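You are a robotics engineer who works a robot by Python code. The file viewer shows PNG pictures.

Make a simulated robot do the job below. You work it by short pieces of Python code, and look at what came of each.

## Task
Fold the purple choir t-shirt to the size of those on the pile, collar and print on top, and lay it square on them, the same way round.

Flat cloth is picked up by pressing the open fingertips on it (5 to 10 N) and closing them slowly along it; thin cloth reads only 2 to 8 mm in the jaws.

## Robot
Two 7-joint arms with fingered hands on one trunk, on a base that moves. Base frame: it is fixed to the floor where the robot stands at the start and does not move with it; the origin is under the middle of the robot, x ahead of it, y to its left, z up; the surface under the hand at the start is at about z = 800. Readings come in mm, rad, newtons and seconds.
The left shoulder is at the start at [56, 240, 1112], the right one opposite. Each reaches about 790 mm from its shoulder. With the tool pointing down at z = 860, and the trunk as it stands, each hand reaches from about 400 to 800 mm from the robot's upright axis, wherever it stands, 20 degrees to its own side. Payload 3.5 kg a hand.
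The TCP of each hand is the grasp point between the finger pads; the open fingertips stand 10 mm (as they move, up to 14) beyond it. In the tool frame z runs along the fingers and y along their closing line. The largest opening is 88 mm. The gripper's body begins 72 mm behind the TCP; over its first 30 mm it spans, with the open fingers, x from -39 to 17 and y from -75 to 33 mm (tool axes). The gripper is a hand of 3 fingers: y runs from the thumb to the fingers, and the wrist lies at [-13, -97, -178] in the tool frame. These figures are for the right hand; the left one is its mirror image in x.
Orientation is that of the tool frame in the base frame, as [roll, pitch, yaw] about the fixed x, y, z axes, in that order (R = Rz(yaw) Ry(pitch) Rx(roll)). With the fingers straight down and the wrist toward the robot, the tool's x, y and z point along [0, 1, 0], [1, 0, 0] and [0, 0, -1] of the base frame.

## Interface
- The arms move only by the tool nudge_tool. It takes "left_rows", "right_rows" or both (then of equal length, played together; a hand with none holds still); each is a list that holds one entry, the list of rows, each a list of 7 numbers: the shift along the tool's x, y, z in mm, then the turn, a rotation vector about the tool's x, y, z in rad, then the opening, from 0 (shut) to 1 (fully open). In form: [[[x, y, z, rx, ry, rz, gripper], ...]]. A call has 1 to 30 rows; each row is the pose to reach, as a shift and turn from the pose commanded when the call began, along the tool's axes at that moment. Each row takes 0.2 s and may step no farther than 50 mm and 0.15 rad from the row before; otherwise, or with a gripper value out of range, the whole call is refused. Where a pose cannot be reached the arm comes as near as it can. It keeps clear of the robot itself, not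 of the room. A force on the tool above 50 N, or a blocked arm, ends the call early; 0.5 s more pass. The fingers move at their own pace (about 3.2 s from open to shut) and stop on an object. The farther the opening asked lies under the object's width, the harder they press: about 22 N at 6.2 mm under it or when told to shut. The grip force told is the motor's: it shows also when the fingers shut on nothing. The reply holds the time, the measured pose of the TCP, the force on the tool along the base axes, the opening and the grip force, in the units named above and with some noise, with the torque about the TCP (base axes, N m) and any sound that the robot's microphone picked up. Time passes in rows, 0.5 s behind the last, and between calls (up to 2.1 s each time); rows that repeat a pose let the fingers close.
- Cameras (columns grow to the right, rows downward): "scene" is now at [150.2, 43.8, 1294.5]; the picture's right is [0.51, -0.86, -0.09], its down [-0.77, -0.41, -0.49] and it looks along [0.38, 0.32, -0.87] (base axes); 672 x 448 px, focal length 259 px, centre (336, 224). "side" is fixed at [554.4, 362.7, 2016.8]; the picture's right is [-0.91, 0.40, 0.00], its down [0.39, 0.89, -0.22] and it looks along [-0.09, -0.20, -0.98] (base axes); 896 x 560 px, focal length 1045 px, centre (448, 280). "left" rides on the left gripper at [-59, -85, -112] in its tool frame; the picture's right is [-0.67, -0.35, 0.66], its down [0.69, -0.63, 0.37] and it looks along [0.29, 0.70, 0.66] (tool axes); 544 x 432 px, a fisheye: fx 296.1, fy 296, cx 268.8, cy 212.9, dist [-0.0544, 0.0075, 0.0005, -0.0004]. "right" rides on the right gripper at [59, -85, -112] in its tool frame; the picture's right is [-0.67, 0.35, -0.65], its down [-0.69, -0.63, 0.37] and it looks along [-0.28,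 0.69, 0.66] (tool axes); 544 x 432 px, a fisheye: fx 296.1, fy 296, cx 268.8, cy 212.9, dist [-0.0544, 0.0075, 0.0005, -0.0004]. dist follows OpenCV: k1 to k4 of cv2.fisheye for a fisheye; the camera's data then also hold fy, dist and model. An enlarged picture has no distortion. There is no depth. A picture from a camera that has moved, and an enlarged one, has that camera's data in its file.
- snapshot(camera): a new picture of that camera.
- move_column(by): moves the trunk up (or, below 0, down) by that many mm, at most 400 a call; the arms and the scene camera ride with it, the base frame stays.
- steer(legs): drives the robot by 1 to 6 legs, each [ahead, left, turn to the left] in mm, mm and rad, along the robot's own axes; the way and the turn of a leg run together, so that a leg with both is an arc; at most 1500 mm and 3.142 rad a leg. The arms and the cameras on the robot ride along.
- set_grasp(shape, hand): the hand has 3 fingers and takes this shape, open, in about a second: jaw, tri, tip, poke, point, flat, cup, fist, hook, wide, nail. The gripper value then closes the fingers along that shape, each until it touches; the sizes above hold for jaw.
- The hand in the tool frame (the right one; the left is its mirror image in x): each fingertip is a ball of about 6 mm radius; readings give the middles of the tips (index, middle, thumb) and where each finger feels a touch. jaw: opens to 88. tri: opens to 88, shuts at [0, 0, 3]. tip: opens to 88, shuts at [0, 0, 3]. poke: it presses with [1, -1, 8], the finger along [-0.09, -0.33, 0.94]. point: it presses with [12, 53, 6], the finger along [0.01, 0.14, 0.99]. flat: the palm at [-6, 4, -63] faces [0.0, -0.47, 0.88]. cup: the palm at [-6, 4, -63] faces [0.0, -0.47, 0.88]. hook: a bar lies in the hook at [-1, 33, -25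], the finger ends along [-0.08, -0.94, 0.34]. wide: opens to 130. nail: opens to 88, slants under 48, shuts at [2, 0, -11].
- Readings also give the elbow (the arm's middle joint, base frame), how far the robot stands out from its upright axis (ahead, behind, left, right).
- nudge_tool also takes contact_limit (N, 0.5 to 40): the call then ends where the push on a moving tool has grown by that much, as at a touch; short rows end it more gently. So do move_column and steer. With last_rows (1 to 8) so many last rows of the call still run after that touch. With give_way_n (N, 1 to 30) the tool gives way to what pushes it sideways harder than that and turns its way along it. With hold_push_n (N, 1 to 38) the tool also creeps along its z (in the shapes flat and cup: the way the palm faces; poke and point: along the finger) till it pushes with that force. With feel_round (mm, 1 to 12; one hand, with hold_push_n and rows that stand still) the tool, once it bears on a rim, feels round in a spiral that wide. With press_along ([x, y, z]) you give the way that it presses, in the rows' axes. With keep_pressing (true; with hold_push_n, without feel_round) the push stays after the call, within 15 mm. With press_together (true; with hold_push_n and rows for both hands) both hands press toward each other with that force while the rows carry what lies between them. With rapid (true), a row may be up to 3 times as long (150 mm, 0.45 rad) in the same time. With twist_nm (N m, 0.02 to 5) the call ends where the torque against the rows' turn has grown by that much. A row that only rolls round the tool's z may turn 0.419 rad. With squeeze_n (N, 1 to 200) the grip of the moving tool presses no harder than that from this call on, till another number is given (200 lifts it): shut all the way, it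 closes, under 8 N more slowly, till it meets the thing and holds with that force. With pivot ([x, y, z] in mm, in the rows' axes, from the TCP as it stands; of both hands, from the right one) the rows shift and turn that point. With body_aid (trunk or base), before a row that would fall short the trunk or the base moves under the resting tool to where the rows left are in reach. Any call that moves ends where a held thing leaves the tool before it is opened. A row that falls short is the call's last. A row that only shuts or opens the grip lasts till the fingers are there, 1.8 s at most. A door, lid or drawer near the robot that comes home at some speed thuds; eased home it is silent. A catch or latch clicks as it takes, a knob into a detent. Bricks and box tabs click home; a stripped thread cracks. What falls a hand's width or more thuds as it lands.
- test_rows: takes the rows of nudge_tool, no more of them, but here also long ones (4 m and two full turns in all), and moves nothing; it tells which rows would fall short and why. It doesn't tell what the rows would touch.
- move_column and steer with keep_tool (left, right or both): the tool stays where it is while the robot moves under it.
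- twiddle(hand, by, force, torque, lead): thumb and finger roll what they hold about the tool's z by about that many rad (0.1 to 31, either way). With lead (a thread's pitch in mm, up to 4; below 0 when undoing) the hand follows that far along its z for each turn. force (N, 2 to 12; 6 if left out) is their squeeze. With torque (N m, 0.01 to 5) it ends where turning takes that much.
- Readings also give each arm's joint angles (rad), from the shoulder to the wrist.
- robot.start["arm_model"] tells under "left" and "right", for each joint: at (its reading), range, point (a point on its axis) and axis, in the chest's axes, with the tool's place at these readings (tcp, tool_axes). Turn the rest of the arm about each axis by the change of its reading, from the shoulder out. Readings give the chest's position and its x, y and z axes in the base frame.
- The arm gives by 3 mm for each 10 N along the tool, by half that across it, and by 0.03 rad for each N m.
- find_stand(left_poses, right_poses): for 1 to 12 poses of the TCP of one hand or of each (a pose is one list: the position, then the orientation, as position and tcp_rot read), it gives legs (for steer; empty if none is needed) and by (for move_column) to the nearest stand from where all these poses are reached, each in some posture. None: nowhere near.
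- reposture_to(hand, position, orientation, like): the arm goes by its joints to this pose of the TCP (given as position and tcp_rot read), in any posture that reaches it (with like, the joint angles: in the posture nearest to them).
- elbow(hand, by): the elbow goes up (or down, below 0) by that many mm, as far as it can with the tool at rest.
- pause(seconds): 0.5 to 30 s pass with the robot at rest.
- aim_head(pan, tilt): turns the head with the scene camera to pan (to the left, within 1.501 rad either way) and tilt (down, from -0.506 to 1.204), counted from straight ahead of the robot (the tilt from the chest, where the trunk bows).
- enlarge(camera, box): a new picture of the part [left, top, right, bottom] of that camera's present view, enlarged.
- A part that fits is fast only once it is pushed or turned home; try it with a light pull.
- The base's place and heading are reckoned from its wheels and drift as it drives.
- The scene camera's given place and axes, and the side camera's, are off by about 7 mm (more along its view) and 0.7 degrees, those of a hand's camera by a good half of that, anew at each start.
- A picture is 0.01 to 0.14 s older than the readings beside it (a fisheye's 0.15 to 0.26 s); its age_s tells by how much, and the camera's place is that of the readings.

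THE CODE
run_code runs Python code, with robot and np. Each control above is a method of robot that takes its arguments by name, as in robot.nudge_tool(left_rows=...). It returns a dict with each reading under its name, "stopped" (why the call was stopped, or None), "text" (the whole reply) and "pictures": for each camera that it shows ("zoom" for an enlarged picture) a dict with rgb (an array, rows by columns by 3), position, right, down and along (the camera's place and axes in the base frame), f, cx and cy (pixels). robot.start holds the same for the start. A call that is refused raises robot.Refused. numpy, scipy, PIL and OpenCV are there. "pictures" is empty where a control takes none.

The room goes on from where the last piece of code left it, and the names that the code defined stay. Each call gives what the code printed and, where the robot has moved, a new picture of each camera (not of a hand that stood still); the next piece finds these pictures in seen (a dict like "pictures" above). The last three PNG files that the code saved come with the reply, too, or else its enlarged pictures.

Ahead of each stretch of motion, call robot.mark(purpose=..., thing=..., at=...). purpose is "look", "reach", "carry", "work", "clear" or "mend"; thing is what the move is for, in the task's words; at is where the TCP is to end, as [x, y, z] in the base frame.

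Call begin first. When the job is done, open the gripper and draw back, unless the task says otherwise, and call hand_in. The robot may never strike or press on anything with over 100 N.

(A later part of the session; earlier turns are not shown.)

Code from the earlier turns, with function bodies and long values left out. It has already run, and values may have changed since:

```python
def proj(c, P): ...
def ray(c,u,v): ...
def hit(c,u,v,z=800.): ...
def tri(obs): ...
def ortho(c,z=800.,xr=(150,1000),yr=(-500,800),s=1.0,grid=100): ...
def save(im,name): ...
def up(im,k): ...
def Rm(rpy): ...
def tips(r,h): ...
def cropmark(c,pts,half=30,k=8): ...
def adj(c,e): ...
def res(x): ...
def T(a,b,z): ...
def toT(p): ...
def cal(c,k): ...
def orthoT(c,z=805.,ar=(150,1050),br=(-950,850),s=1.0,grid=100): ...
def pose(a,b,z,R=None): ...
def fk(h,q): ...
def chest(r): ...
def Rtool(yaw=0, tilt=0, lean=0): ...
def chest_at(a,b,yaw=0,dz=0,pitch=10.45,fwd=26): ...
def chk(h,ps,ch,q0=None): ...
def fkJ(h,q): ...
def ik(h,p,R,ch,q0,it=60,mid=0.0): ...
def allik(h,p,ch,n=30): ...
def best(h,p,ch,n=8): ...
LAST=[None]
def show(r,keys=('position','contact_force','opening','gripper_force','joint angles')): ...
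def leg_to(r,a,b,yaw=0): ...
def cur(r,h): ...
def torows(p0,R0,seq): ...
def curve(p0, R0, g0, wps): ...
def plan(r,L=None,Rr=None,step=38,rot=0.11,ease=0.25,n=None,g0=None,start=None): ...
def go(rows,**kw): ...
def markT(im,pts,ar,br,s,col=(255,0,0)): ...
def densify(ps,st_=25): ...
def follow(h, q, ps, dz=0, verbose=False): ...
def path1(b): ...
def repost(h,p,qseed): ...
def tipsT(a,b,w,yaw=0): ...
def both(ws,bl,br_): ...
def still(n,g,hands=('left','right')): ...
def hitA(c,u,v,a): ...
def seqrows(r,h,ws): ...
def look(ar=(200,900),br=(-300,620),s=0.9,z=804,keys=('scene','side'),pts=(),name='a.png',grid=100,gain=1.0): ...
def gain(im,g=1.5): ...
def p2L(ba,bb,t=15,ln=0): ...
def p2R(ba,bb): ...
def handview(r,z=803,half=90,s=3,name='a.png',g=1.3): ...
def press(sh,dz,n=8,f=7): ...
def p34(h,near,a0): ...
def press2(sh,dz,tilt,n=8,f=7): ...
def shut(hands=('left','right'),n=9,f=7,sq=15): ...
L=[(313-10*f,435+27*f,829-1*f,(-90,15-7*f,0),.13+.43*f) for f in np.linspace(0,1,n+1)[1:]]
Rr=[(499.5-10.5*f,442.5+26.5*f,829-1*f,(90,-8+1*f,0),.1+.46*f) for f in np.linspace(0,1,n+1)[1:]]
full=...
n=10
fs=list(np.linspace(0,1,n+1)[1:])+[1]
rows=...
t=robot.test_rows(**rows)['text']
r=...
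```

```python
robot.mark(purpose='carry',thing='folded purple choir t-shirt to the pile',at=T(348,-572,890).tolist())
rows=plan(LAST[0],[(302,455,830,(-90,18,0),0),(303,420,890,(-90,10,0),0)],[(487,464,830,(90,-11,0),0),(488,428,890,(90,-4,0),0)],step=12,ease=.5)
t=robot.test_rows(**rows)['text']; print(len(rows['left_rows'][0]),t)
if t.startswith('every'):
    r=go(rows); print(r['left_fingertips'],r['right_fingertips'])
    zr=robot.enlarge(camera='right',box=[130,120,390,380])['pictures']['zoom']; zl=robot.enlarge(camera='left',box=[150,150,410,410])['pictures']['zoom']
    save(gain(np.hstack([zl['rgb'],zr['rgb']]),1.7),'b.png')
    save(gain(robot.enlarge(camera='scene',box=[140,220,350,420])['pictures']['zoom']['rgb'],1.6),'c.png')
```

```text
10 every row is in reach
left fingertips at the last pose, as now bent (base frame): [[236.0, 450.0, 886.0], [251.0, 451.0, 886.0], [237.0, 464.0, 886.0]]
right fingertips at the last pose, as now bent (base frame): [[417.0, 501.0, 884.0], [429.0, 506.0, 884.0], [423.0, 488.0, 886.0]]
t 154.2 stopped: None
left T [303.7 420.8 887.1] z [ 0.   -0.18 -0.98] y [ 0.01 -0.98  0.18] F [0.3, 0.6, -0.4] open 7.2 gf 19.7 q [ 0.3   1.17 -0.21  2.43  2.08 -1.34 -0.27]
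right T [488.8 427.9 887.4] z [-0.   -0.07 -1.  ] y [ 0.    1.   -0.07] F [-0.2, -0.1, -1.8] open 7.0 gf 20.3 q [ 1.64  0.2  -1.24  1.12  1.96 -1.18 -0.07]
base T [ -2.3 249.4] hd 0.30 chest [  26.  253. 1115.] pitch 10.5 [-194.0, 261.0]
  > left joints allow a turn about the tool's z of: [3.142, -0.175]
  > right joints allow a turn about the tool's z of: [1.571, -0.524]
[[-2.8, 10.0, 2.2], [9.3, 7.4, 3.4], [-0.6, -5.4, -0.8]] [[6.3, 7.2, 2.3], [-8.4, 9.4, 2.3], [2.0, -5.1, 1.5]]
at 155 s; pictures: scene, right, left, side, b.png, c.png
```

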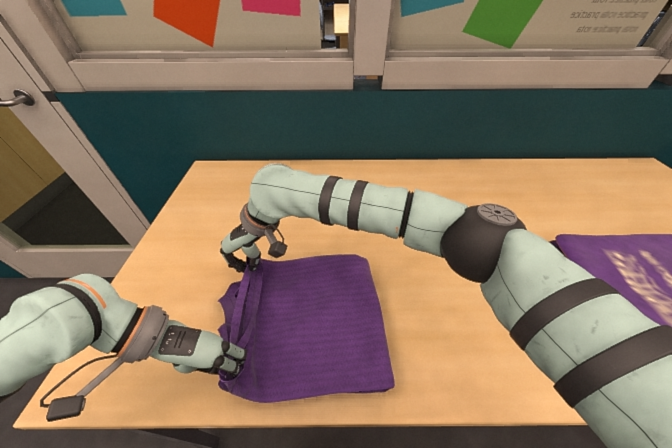

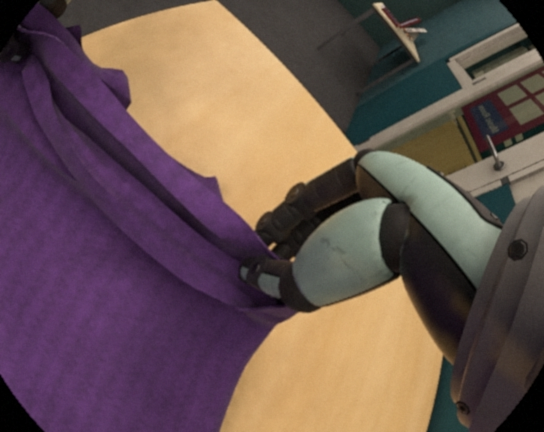

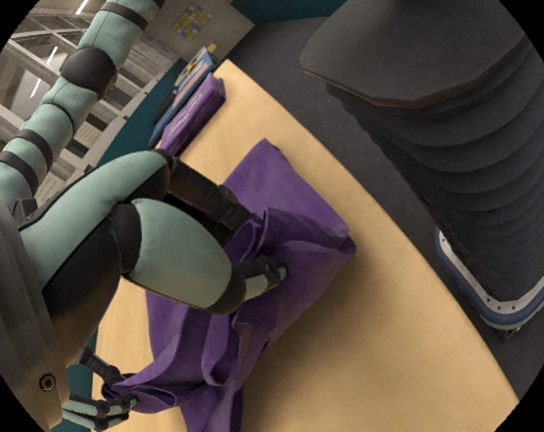

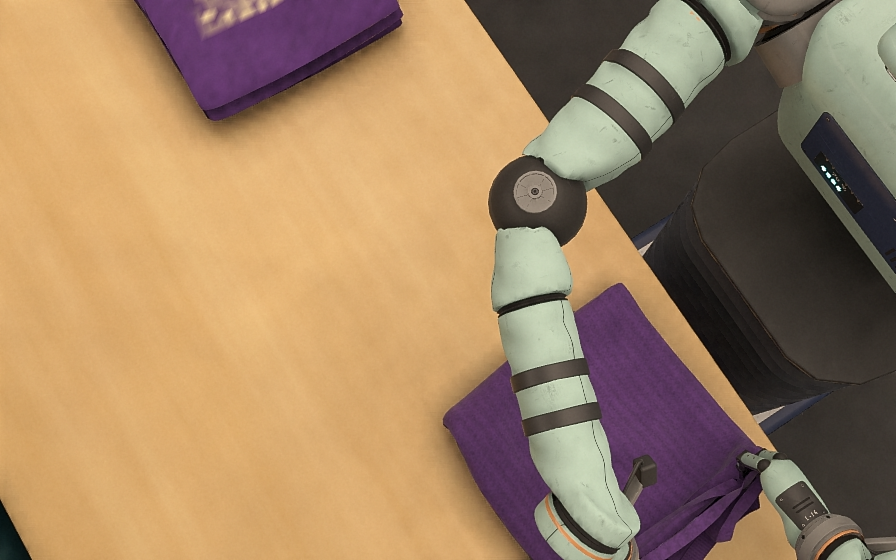

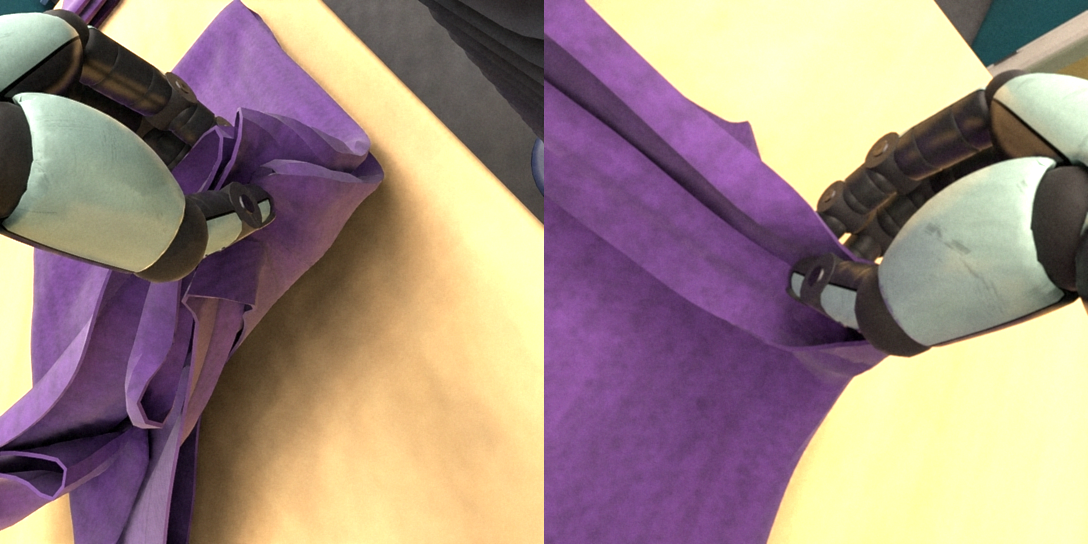

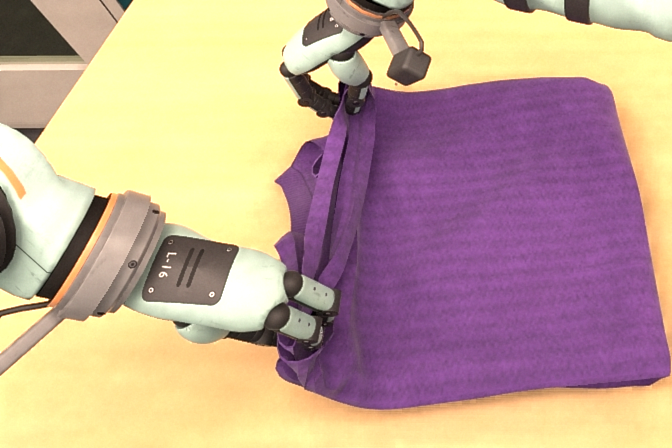

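```python
robot.mark(purpose='mend',thing='far shoulder of the folded purple choir t-shirt, missed by the right hand',at=T(484,452,828).tolist())
rows=plan(LAST[0],[(303,446,845,(-90,15,0),0),(302,457,821,(-90,19,0),0)],[(487,446,848,(90,-4,0),0),(486,452,828,(90,-4,0),0)],step=13,ease=.5)
r=go(rows)
n=6
Rr=[(486-2*f,452+3*f,828+3*f,(90,-4,0),.12+.63*f) for f in np.linspace(0,1,n+1)[1:]]
r=go(dict(right_rows=seqrows(r,'right',Rr)))
handview(r,z=806,g=1.5)
zr=robot.enlarge(camera='right',box=[130,130,380,380])['pictures']['zoom']; zl=robot.enlarge(camera='left',box=[40,300,220,432])['pictures']['zoom']
save(gain(np.hstack([zl['rgb'],zr['rgb']]),1.7),'b.png')
save(gain(robot.enlarge(camera='scene',box=[170,240,300,330])['pictures']['zoom']['rgb'],1.6),'c.png')
```

```text
t 156.8 stopped: None
left T [302.4 457.4 821.6] z [ 0.   -0.32 -0.95] y [ 0.   -0.95  0.32] F [0.9, 0.2, 2.4] open 4.9 gf 20.1 q [ 0.01  1.02 -0.11  2.22  2.18 -1.36 -0.72]
right T [486.  451.6 828. ] z [ 0.   -0.07 -1.  ] y [ 0.    1.   -0.07] F [-0.2, -1.5, 3.7] open 7.0 gf 19.6 q [ 1.57  0.06 -1.26  0.94  1.88 -1.1  -0.18]
base T [ -2.3 249.4] hd 0.30 chest [  25.  254. 1115.] pitch 10.5 [-194.0, 261.0]
  > left joints allow a turn about the tool's z of: [3.142, -0.873]
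  > right joints allow a turn about the tool's z of: [1.396, -0.349]
t 160.3 stopped: None
left T [302.3 457.5 821.3] z [ 0.   -0.32 -0.95] y [ 0.   -0.95  0.32] F [0.9, 0.2, 2.6] open 4.9 gf 19.7 q [ 0.01  1.02 -0.11  2.22  2.18 -1.36 -0.72]
right T [483.9 455.4 831. ] z [-0.   -0.06 -1.  ] y [ 0.    1.   -0.06] F [-0.7, -0.1, 1.1] open 68.4 gf 0.0 q [ 1.57  0.05 -1.25  0.93  1.89 -1.11 -0.18]
base T [ -2.3 249.4] hd 0.30 chest [  25.  254. 1115.] pitch 10.5 [-194.0, 261.0]
  > right joints allow a turn about the tool's z of: [1.396, -0.349]
at 161 s; pictures: scene, right, left, side, a.png, b.png, c.png
```

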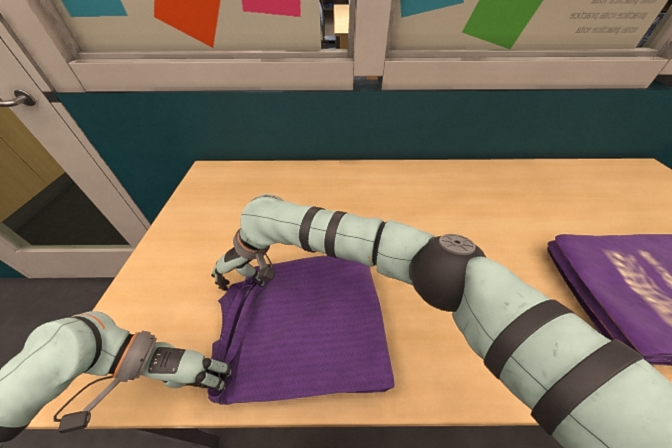

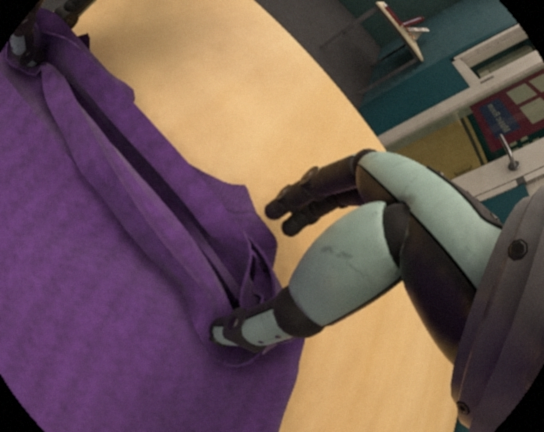

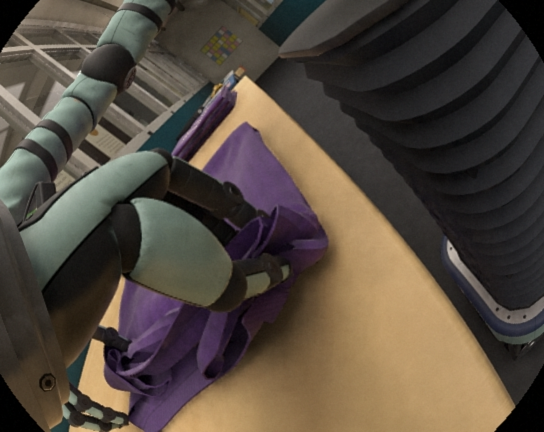

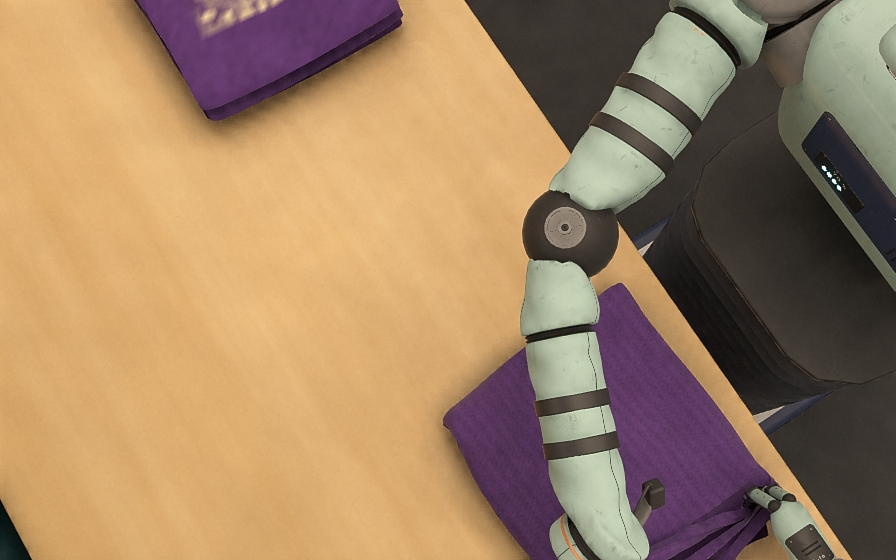

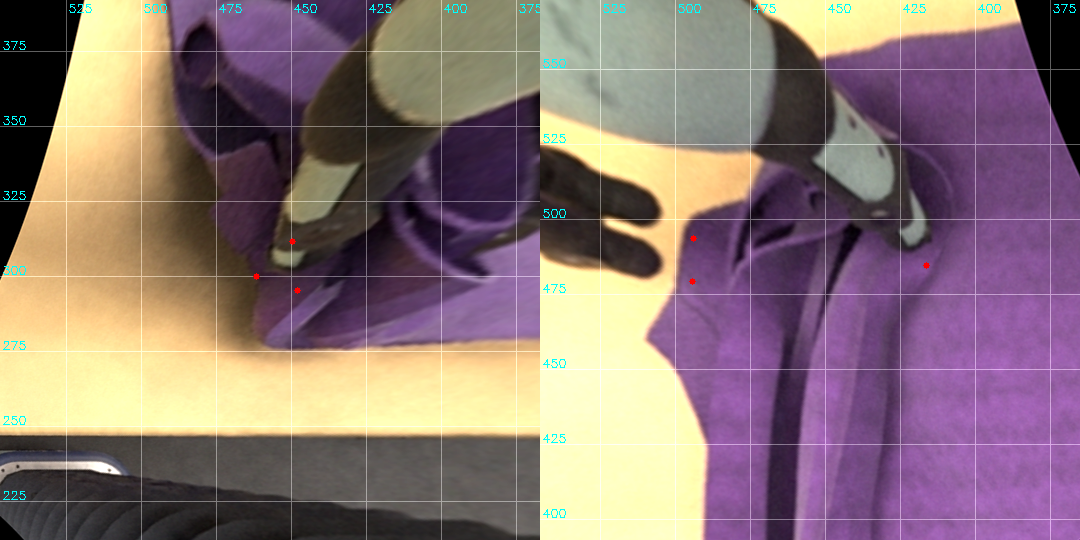

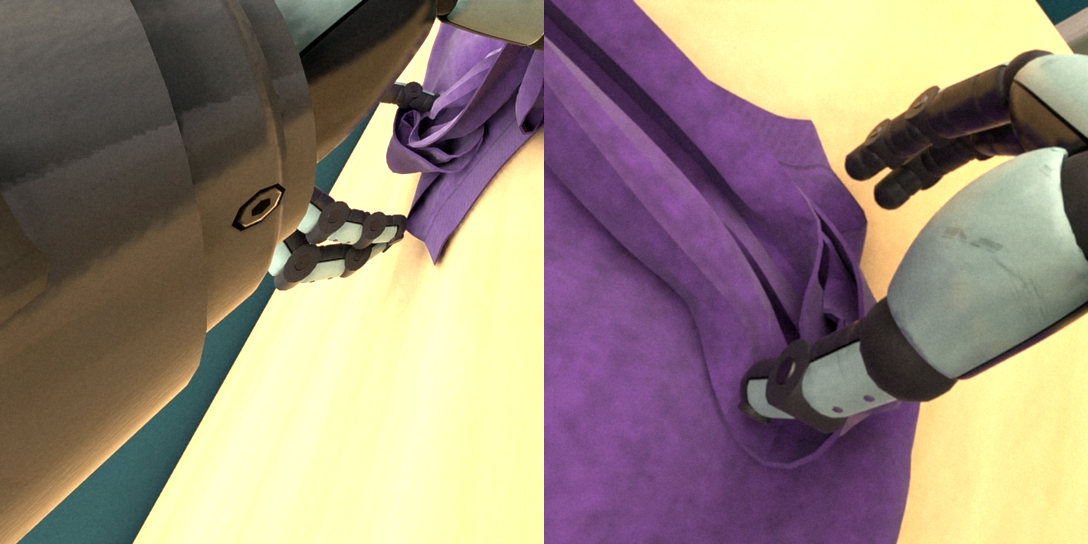

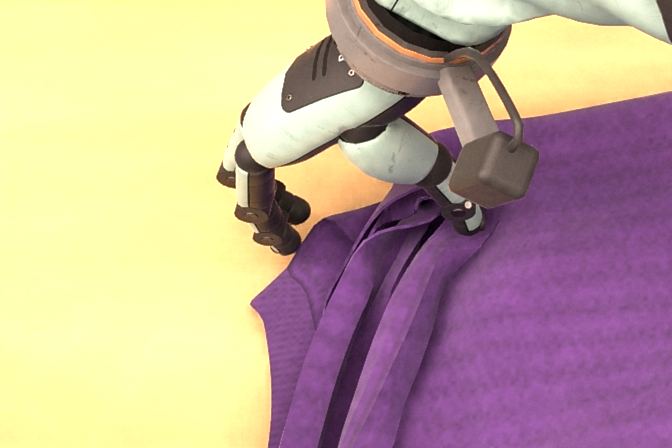

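```python
robot.mark(purpose='mend',thing='far shoulder and hem of the folded purple choir t-shirt, pinch',at=T(480,456,813).tolist())
r=LAST[0]
Rr=[(482,456,826,(90,-3,0),.7),(480,456.5,821,(90,-2.5,0),.66)]+[(480,456.5,818,(90,-2.5,0),.66)]*7
r=go(dict(right_rows=seqrows(r,'right',Rr)),hold_push_n=9)
print(r['left_fingertips'],r['right_fingertips'])
print(np.round([toT(t) for t in tips(r,'right')],1).tolist())
zr=robot.enlarge(camera='right',box=[160,150,360,380])['pictures']['zoom']; zl=robot.enlarge(camera='left',box=[200,190,340,330])['pictures']['zoom']
save(gain(np.hstack([zl['rgb'],zr['rgb']]),1.8),'b.png')
```

```text
t 163.0 stopped: None
left T [302.1 457.5 821.3] z [ 0.   -0.32 -0.95] y [ 0.   -0.95  0.32] F [1.0, 0.3, 2.6] open 4.9 gf 19.8 q [ 0.01  1.02 -0.11  2.22  2.18 -1.36 -0.72]
right T [479.8 456.7 816. ] z [ 0.   -0.05 -1.  ] y [-0.01  1.   -0.05] F [-0.6, -1.8, 8.7] open 29.6 gf 0.4 q [ 1.53  0.04 -1.26  0.94  1.86 -1.07 -0.22]
base T [ -2.3 249.4] hd 0.30 chest [  24.  253. 1115.] pitch 10.4 [-194.0, 261.0]
  > left_mean force: [0.97, 0.35, 2.54]
  > right_mean force: [0.02, -2.23, 5.55]
  > right joints allow a turn about the tool's z of: [1.571, -0.349]
[[-7.1, 8.7, 4.5], [9.3, 7.4, 3.4], [-2.6, -4.8, 1.6]] [[4.7, 22.9, 3.7], [-8.5, 19.4, 4.8], [-0.2, -20.1, 2.1]]
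[[475.0, 479.3, 811.3], [488.2, 475.9, 810.3], [480.1, 436.5, 814.8]]
at 163 s; pictures: scene, right, side, b.png
```

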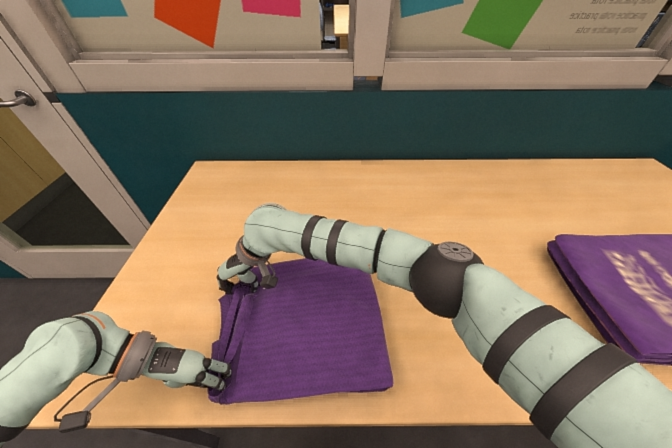

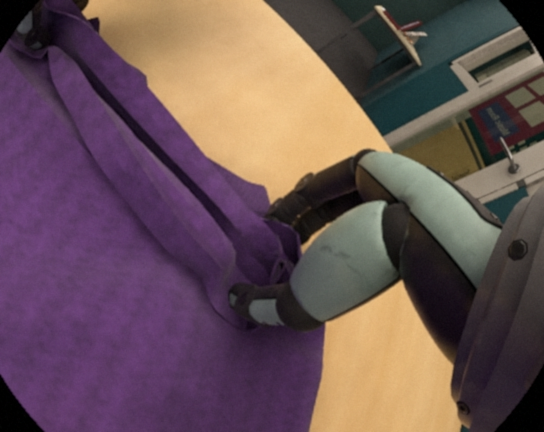

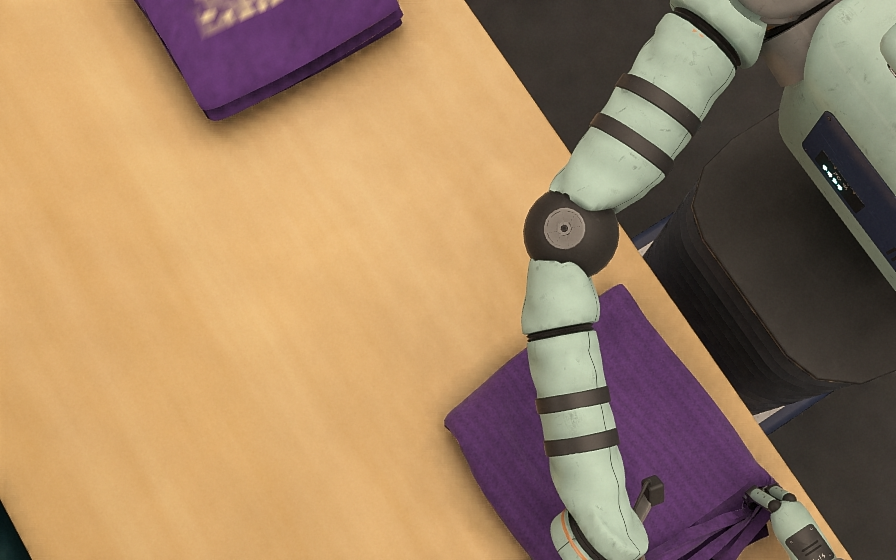

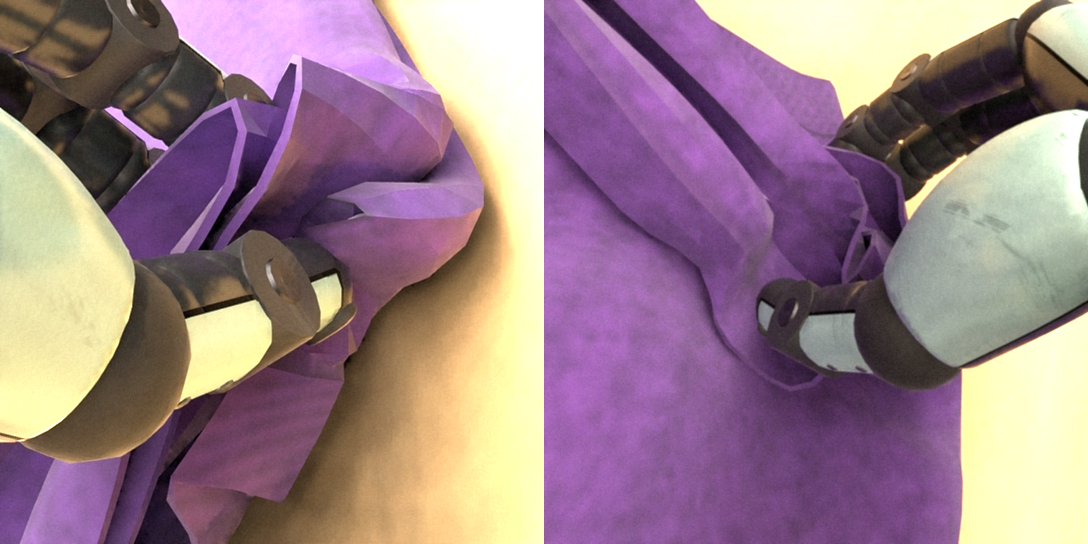

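```python
rows={'right_rows':[[[0,0,1.0*min(1,(i+1)/4),0,0,0,float(g)] for i,g in enumerate((.28,.21,.14,.07,0,0))]]}
r=go(rows,hold_push_n=9,squeeze_n=18)
print(r['left_fingertips'],r['right_fingertips'])
print(np.round([toT(t) for t in tips(r,'right')],1).tolist())
zr=robot.enlarge(camera='right',box=[190,170,350,330])['pictures']['zoom']; zl=robot.enlarge(camera='left',box=[60,330,180,432])['pictures']['zoom']
save(gain(np.hstack([zl['rgb'],zr['rgb']]),1.8),'b.png')
save(gain(robot.enlarge(camera='scene',box=[185,250,297,325])['pictures']['zoom']['rgb'],1.7),'c.png')
```

```text
t 165.3 stopped: None
left T [302.  457.4 821.4] z [ 0.   -0.32 -0.95] y [ 0.   -0.95  0.32] F [1.0, 0.5, 2.5] open 4.9 gf 20.2 q [ 0.01  1.02 -0.11  2.22  2.18 -1.36 -0.72]
right T [479.7 456.5 815. ] z [ 0.   -0.04 -1.  ] y [-0.01  1.   -0.04] F [-0.6, -2.8, 10.0] open 9.9 gf 18.1 q [ 1.52  0.04 -1.26  0.93  1.86 -1.06 -0.22]
base T [ -2.3 249.4] hd 0.30 chest [  24.  253. 1115.] pitch 10.4 [-194.0, 261.0]
  > left_mean force: [0.95, 0.5, 2.47]
  > right_mean force: [-0.64, -3.0, 9.93]
  > right joints allow a turn about the tool's z of: [1.571, -0.349]
[[-7.1, 8.7, 4.5], [9.3, 7.4, 3.4], [-2.6, -4.8, 1.6]] [[5.1, 9.4, 1.7], [-10.1, 9.6, 2.9], [0.5, -6.1, -0.1]]
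[[474.5, 465.8, 812.9], [489.7, 466.0, 811.7], [479.2, 450.4, 815.4]]
at 167 s; pictures: scene, right, side, b.png, c.png
```

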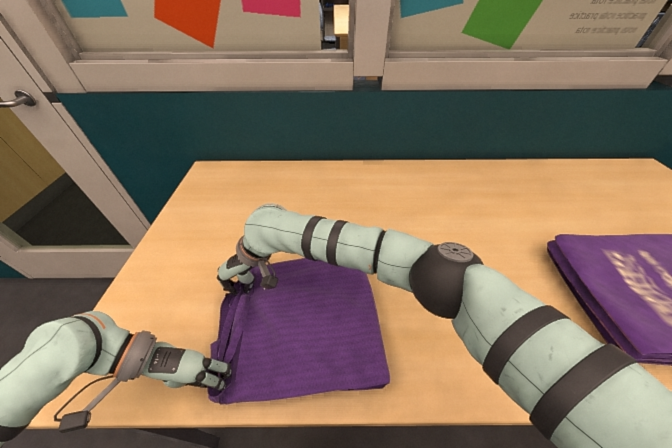

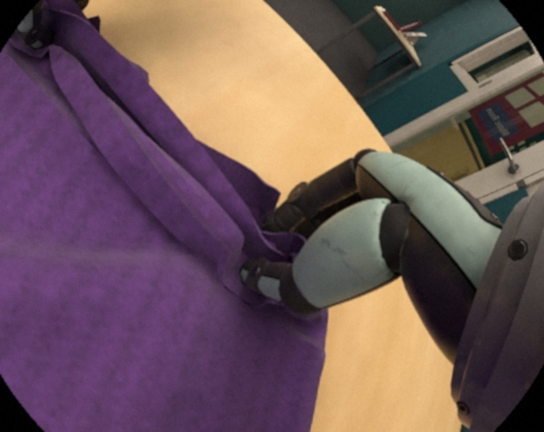

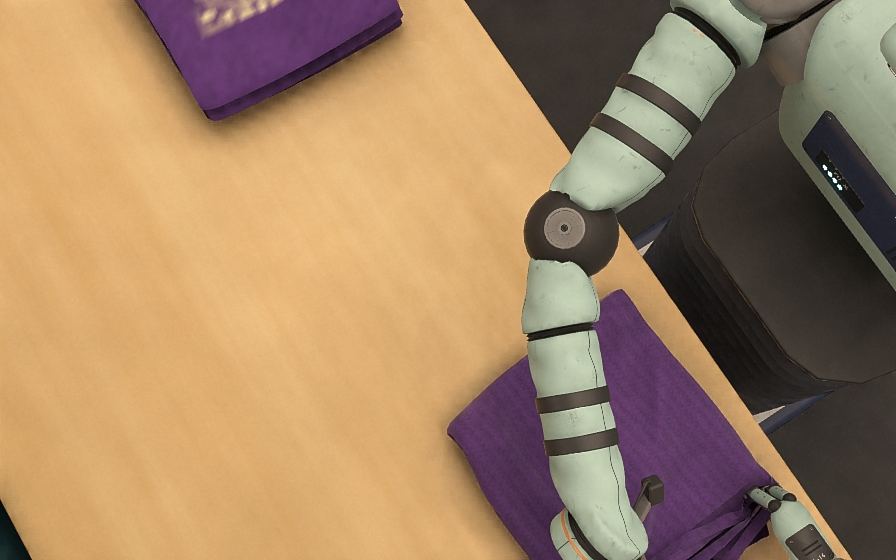

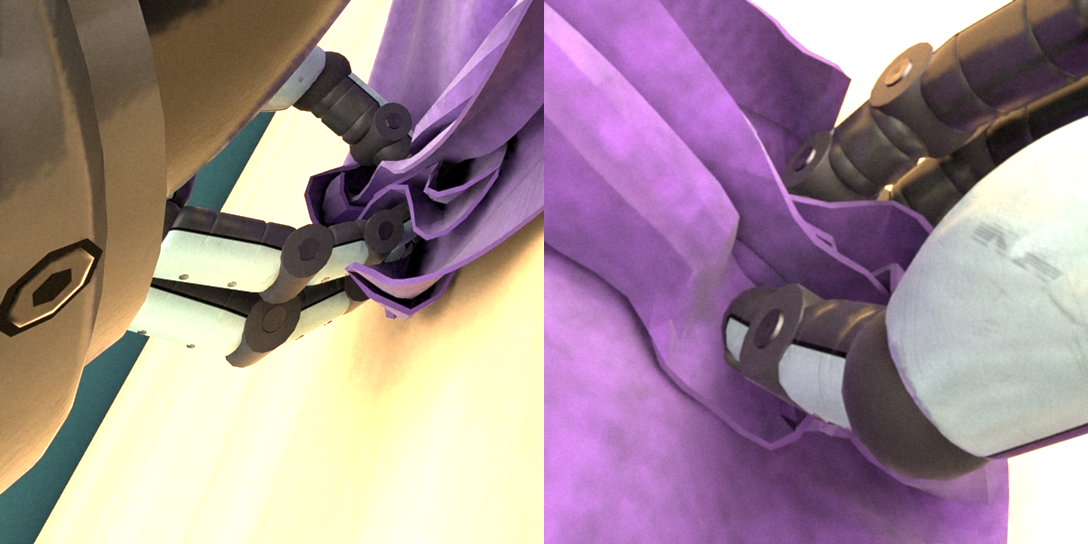

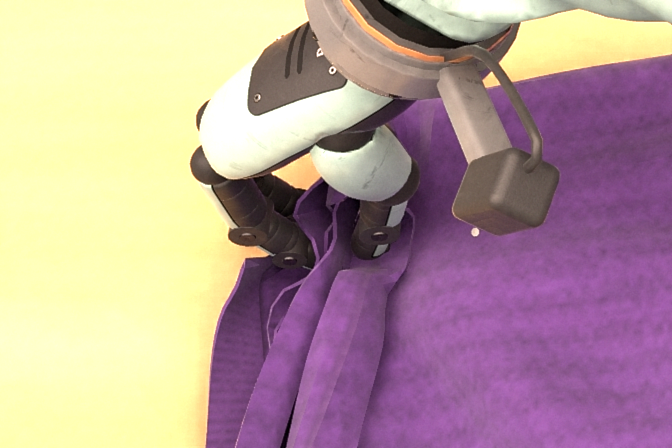

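```python
robot.mark(purpose='carry',thing='folded purple choir t-shirt to the pile',at=T(348,-572,890).tolist())
rows=plan(LAST[0],[(302,452,836,(-90,18,0),0),(303,422,882,(-90,12,0),0)],[(480,453,832,(90,-3,0),0),(480,423,880,(90,-2,0),0)],step=12,ease=.5)
t=robot.test_rows(**rows)['text']; print(len(rows['left_rows'][0]),t)
def pics():
    zr=robot.enlarge(camera='right',box=[130,120,390,380])['pictures']['zoom']; zl=robot.enlarge(camera='left',box=[150,150,410,410])['pictures']['zoom']
    save(gain(np.hstack([zl['rgb'],zr['rgb']]),1.7),'b.png')
if t.startswith('every'):
    r=go(rows); print(r['left_fingertips'],r['right_fingertips']); pics()
    save(gain(robot.enlarge(camera='left',box=[70,310,250,432])['pictures']['zoom']['rgb'],1.8),'a.png')
    save(gain(robot.enlarge(camera='scene',box=[140,220,350,420])['pictures']['zoom']['rgb'],1.6),'c.png')
```

```text
9 every row is in reach
left fingertips at the last pose, as now bent (base frame): [[233.0, 451.0, 880.0], [250.0, 455.0, 880.0], [235.0, 466.0, 880.0]]
right fingertips at the last pose, as now bent (base frame): [[408.0, 496.0, 873.0], [423.0, 499.0, 872.0], [414.0, 482.0, 876.0]]
t 170.0 stopped: None
left T [303.6 422.8 882.1] z [-0.   -0.21 -0.98] y [-0.   -0.98  0.21] F [-0.6, 0.9, -0.3] open 4.9 gf 20.3 q [ 0.26  1.15 -0.19  2.41  2.1  -1.32 -0.35]
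right T [480.8 422.9 877.2] z [ 0.   -0.04 -1.  ] y [ 0.    1.   -0.04] F [0.5, -2.0, -1.2] open 6.4 gf 17.8 q [ 1.58  0.23 -1.23  1.2   1.89 -1.14 -0.05]
base T [ -2.3 249.4] hd 0.30 chest [  25.  254. 1115.] pitch 10.5 [-194.0, 261.0]
  > left joints allow a turn about the tool's z of: [3.142, -0.349]
  > right joints allow a turn about the tool's z of: [1.745, -0.698]
[[-7.6, 9.4, 2.6], [9.3, 7.4, 3.4], [-2.6, -4.8, 1.6]] [[7.5, 8.5, 2.7], [-8.9, 7.7, 3.6], [1.9, -6.0, 1.2]]
at 170 s; pictures: scene, right, left, side, b.png, a.png, c.png
```

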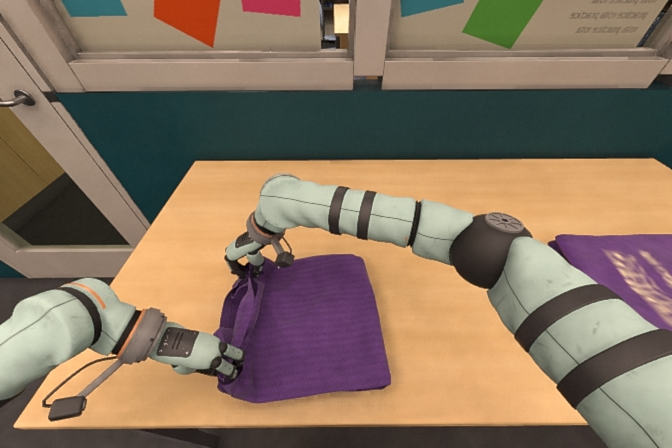

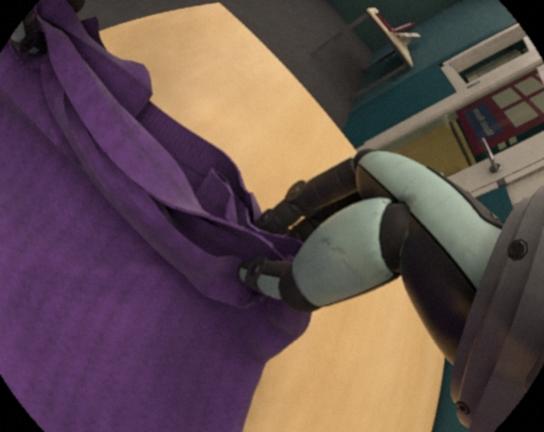

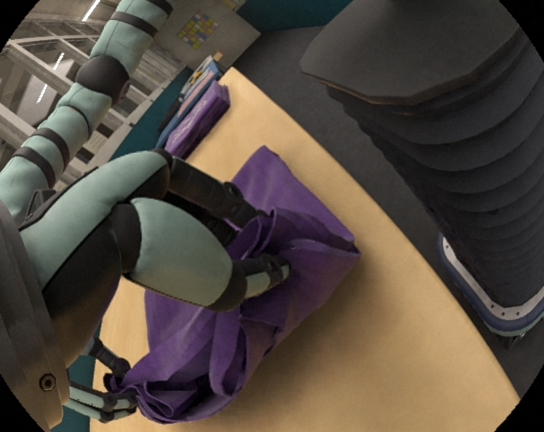

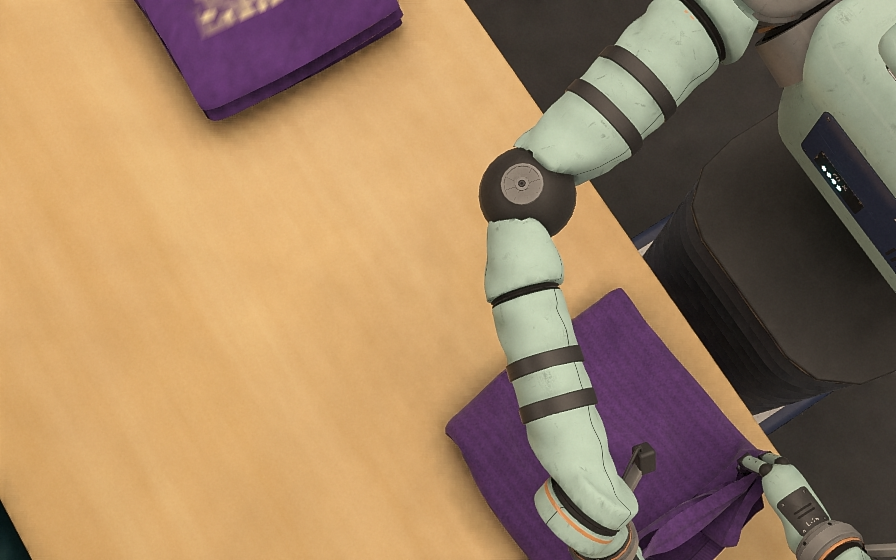

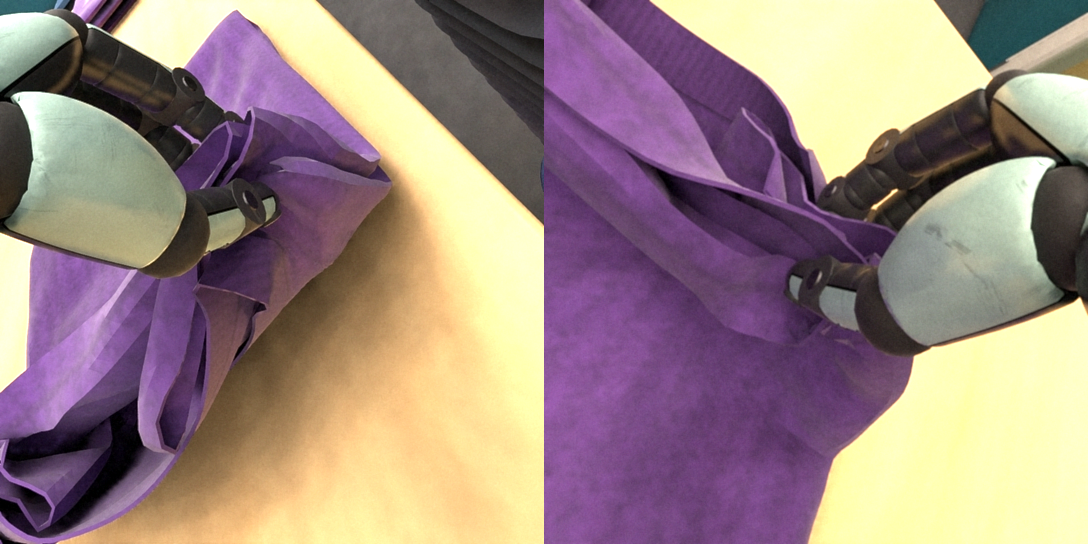

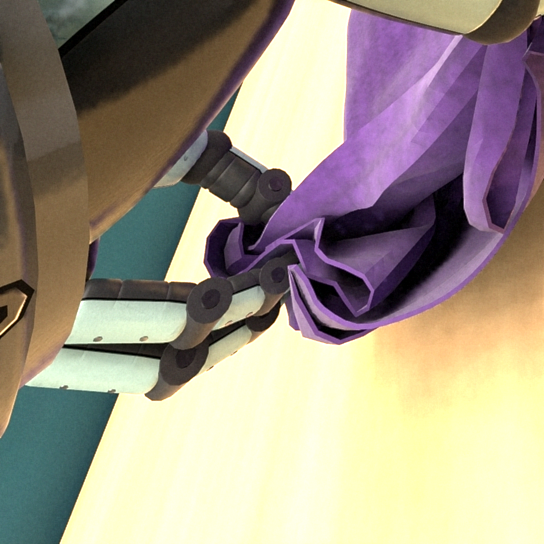

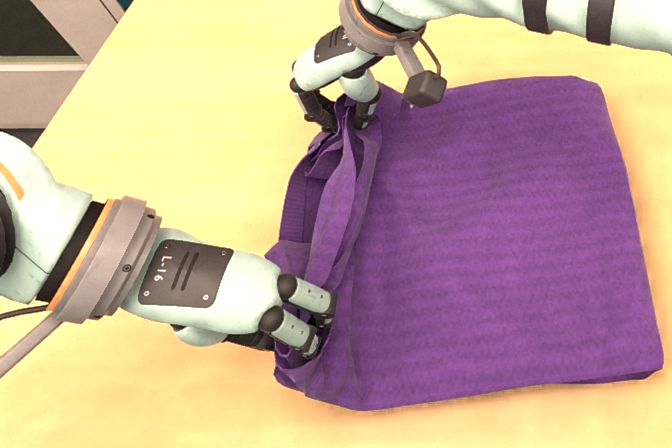

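```python
r=LAST[0]
for tl,tr_ in ((10,3),(20,10),(30,20)):
    L=[(318,395,1000,(-90,12+(tl-12)*.4,0),0),(347,380,1185,(-90,tl,0),0)]
    Rr=[(500,395,998,(90,tr_*.4,0),0),(531,380,1183,(90,tr_,0),0)]
    rows=plan(r,L,Rr,step=20,ease=.5)
    t=robot.test_rows(**rows)['text']; print(tl,len(rows['left_rows'][0]),t.split('\n')[0])
    full=plan(r,L+[(347,380,1155,(-90,tl,0),0),(347,230,1015,(-90,-5,0),0),(347,85,885,(-90,-22,0),0),(347,30,890,(-90,-10,0),.4),(347,20,960,(-90,0,0),.4)],
                Rr+[(531,380,1153,(90,tr_,0),0),(531,230,1013,(90,18,0),0),(531,85,885,(90,25,0),0),(531,30,890,(90,10,0),.4),(531,20,960,(90,0,0),.4)],n=30)
    t2=robot.test_rows(**full)['text']; print(t2)
    if t.startswith('every') and t2.startswith('every'):
        r=go(rows); print(r['left_fingertips'],r['right_fingertips']); pics(); break
```

```text
10 21 every row is in reach
every row is in reach
left fingertips at the last pose, as now bent (base frame): [[335.0, 60.0, 956.0], [352.0, 63.0, 956.0], [337.0, 74.0, 958.0]]
right fingertips at the last pose, as now bent (base frame): [[514.0, 105.0, 957.0], [530.0, 106.0, 956.0], [521.0, 91.0, 959.0]]
t 174.9 stopped: None
left T [ 346.9  379.5 1183.9] z [ 0.   -0.18 -0.98] y [ 0.   -0.98  0.18] F [0.7, 0.3, -1.0] open 4.9 gf 19.5 q [ 1.48  1.29 -0.41  2.06  2.78 -1.63  0.27]
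right T [ 531.5  379.9 1182.6] z [ 0.    0.05 -1.  ] y [-0.    1.    0.05] F [0.8, -3.5, -1.1] open 6.4 gf 18.1 q [ 2.08  0.33 -0.94  0.76  2.48 -1.72 -0.05]
base T [ -2.3 249.4] hd 0.30 chest [  26.  253. 1114.] pitch 10.6 [-194.0, 261.0]
  > left joints allow a turn about the tool's z of: [0.175, -2.443]
  > right joints allow a turn about the tool's z of: [1.92, -0.175]
[[-7.6, 9.4, 2.6], [9.3, 7.4, 3.4], [-2.6, -4.8, 1.6]] [[7.5, 8.5, 2.7], [-8.9, 7.7, 3.6], [1.9, -6.0, 1.2]]
at 176 s; pictures: scene, right, left, side, b.png
```

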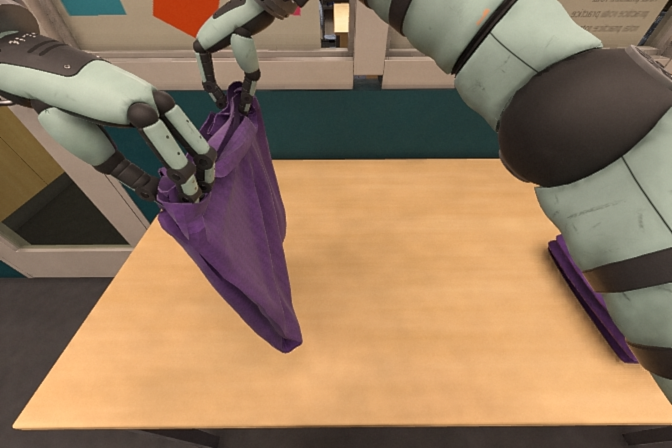

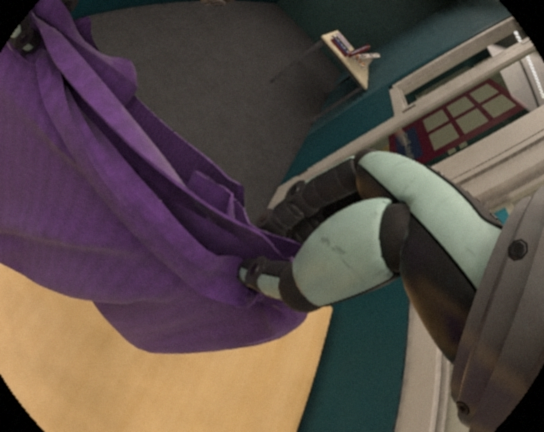

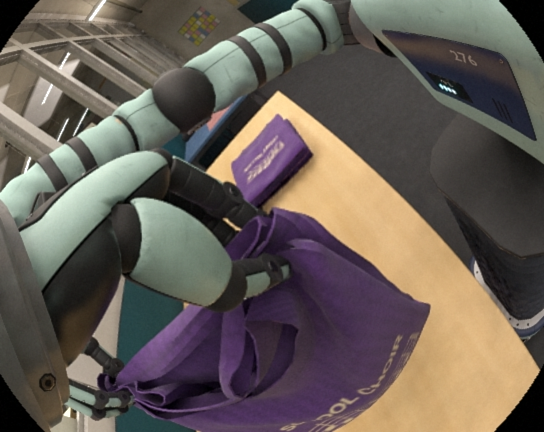

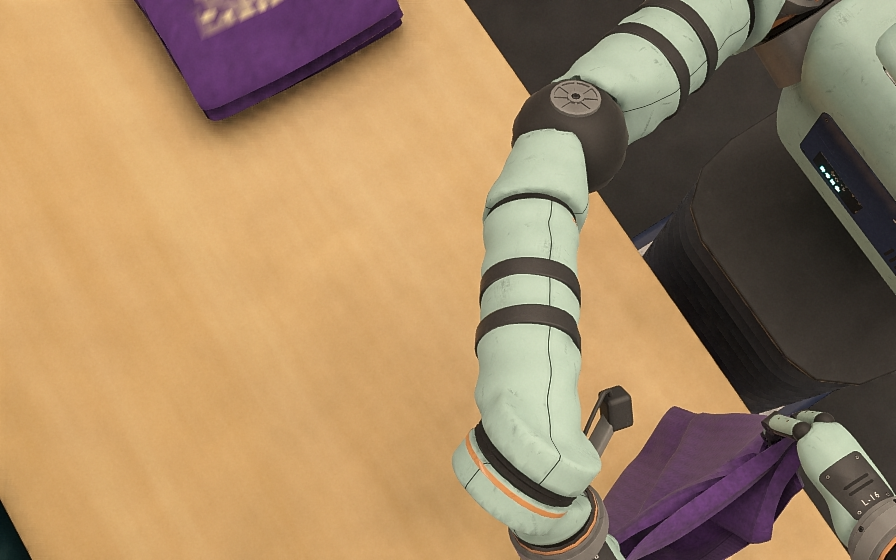

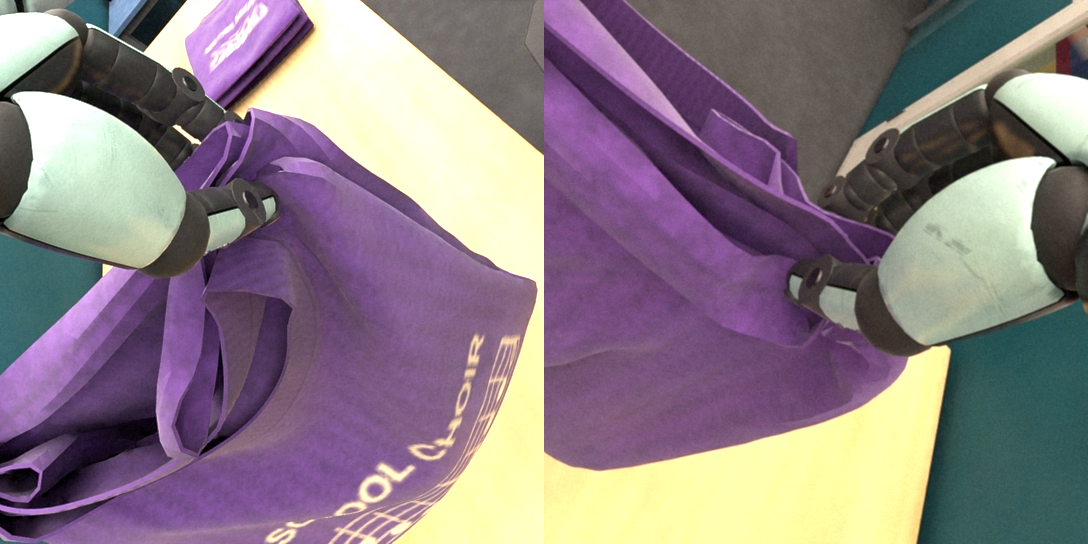

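```python
C={k:cal(robot.snapshot(camera=k)['pictures'][k],k) for k in ('scene','side','left','right')}
for nm,o in dict(near=[(C['scene'],290,350),(C['side'],675,408),(C['left'],429,305)],far=[(C['scene'],284,243),(C['right'],143,350)]).items():
    P,e=tri(o); print(nm,np.round(toT(P)),np.round(e,0).tolist())
save(gain(robot.enlarge(camera='scene',box=[130,70,340,370])['pictures']['zoom']['rgb'],1.6),'c.png')
save(gain(up(C['left']['rgb'],1.6),1.4),'a.png')
```

```text
near [330. 324. 872.] [[4.0, 3.0], [5.0, 8.0], [-4.0, -1.0]]
far [610. 384. 816.] [[1.0, -0.0], [0.0, -1.0]]
at 176 s; pictures: c.png, a.png
```

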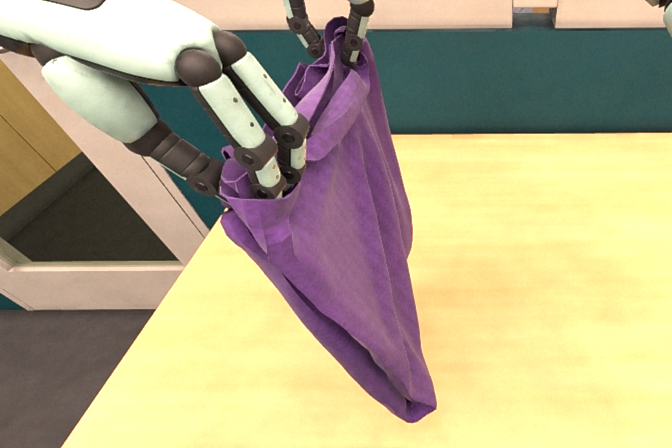

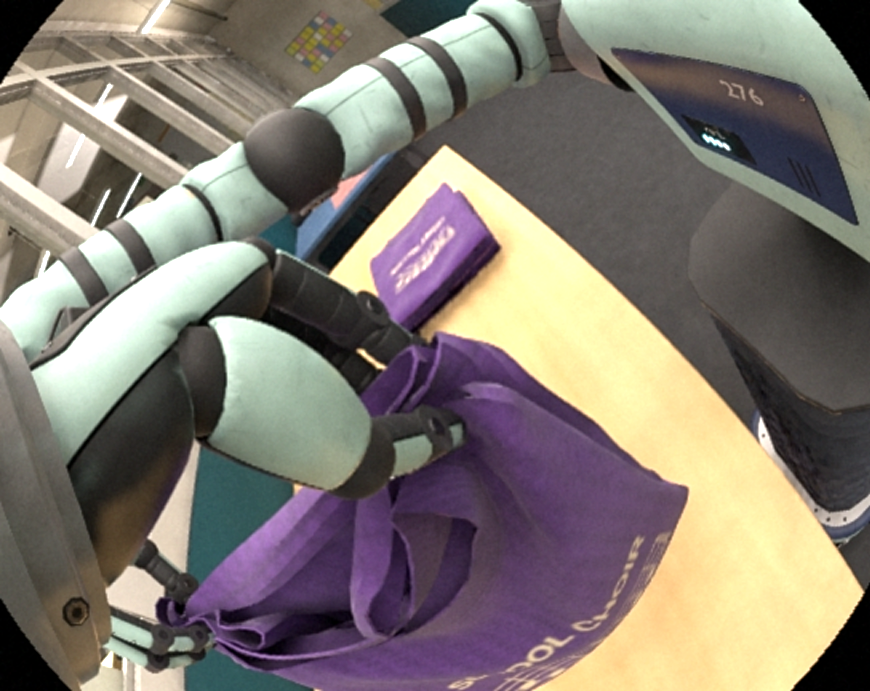

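```python
r=LAST[0]; sh=580
L=[(347,-225+sh,1158,(-90,10,0),0),(347,-400+sh,1015,(-90,-5,0),0),(347,-562+sh,882,(-90,-22,0),0),(347,-615+sh,885,(-90,-8,0),.4),(347,-625+sh,960,(-90,0,0),.4)]
Rr=[(531,-225+sh,1157,(90,5,0),0),(531,-400+sh,1014,(90,18,0),0),(531,-562+sh,882,(90,25,0),0),(531,-615+sh,885,(90,10,0),.4),(531,-625+sh,960,(90,0,0),.4)]
t=robot.test_rows(**plan(r,L,Rr,n=30))['text']; print(t)
b0=-330 if t.startswith('every') else -355
r=robot.steer(legs=[leg_to(r,-2,b0)]); show(r); print(r['left_fingertips'],r['right_fingertips'])
look(ar=(220,700),br=(-700,-100),s=1.5,grid=50,z=852,gain=1.3)
```

```text
left hand would fall short: row 24 (row 24: the arm would meet the robot's body; short by 15.0 mm and 0.07 rad; the last pose is in reach with the trunk moved by 50.0 mm; with body_aid the robot looks for a place from which the rows are in reach)
left fingertips at the last pose, as now bent (base frame): [[344.0, -4.0, 956.0], [361.0, 0.0, 956.0], [346.0, 11.0, 958.0]]
right fingertips at the last pose, as now bent (base frame): [[521.0, 41.0, 955.0], [537.0, 42.0, 954.0], [528.0, 27.0, 957.0]]
t 179.5 stopped: None
left T [ 343.1 -239.7 1184.5] z [-0.   -0.17 -0.99] y [-0.01 -0.99  0.17] F [0.6, 0.8, -0.5] open 4.9 gf 19.9 q [ 1.49  1.29 -0.42  2.06  2.78 -1.64  0.27]
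right T [ 527.7 -241.2 1183.2] z [-0.    0.05 -1.  ] y [0.01 1.   0.05] F [1.0, -2.3, -0.4] open 6.4 gf 18.0 q [ 2.08  0.32 -0.94  0.75  2.49 -1.73 -0.05]
base T [  -7.9 -361.7] hd -0.67 chest [  21. -362. 1114.] pitch 10.6 [-193.0, 261.0]
[[-7.6, 9.4, 2.6], [9.3, 7.4, 3.4], [-2.6, -4.8, 1.6]] [[7.5, 8.5, 2.7], [-8.9, 7.7, 3.6], [1.9, -6.0, 1.2]]
at 180 s; pictures: scene, right, left, side, a.png
```

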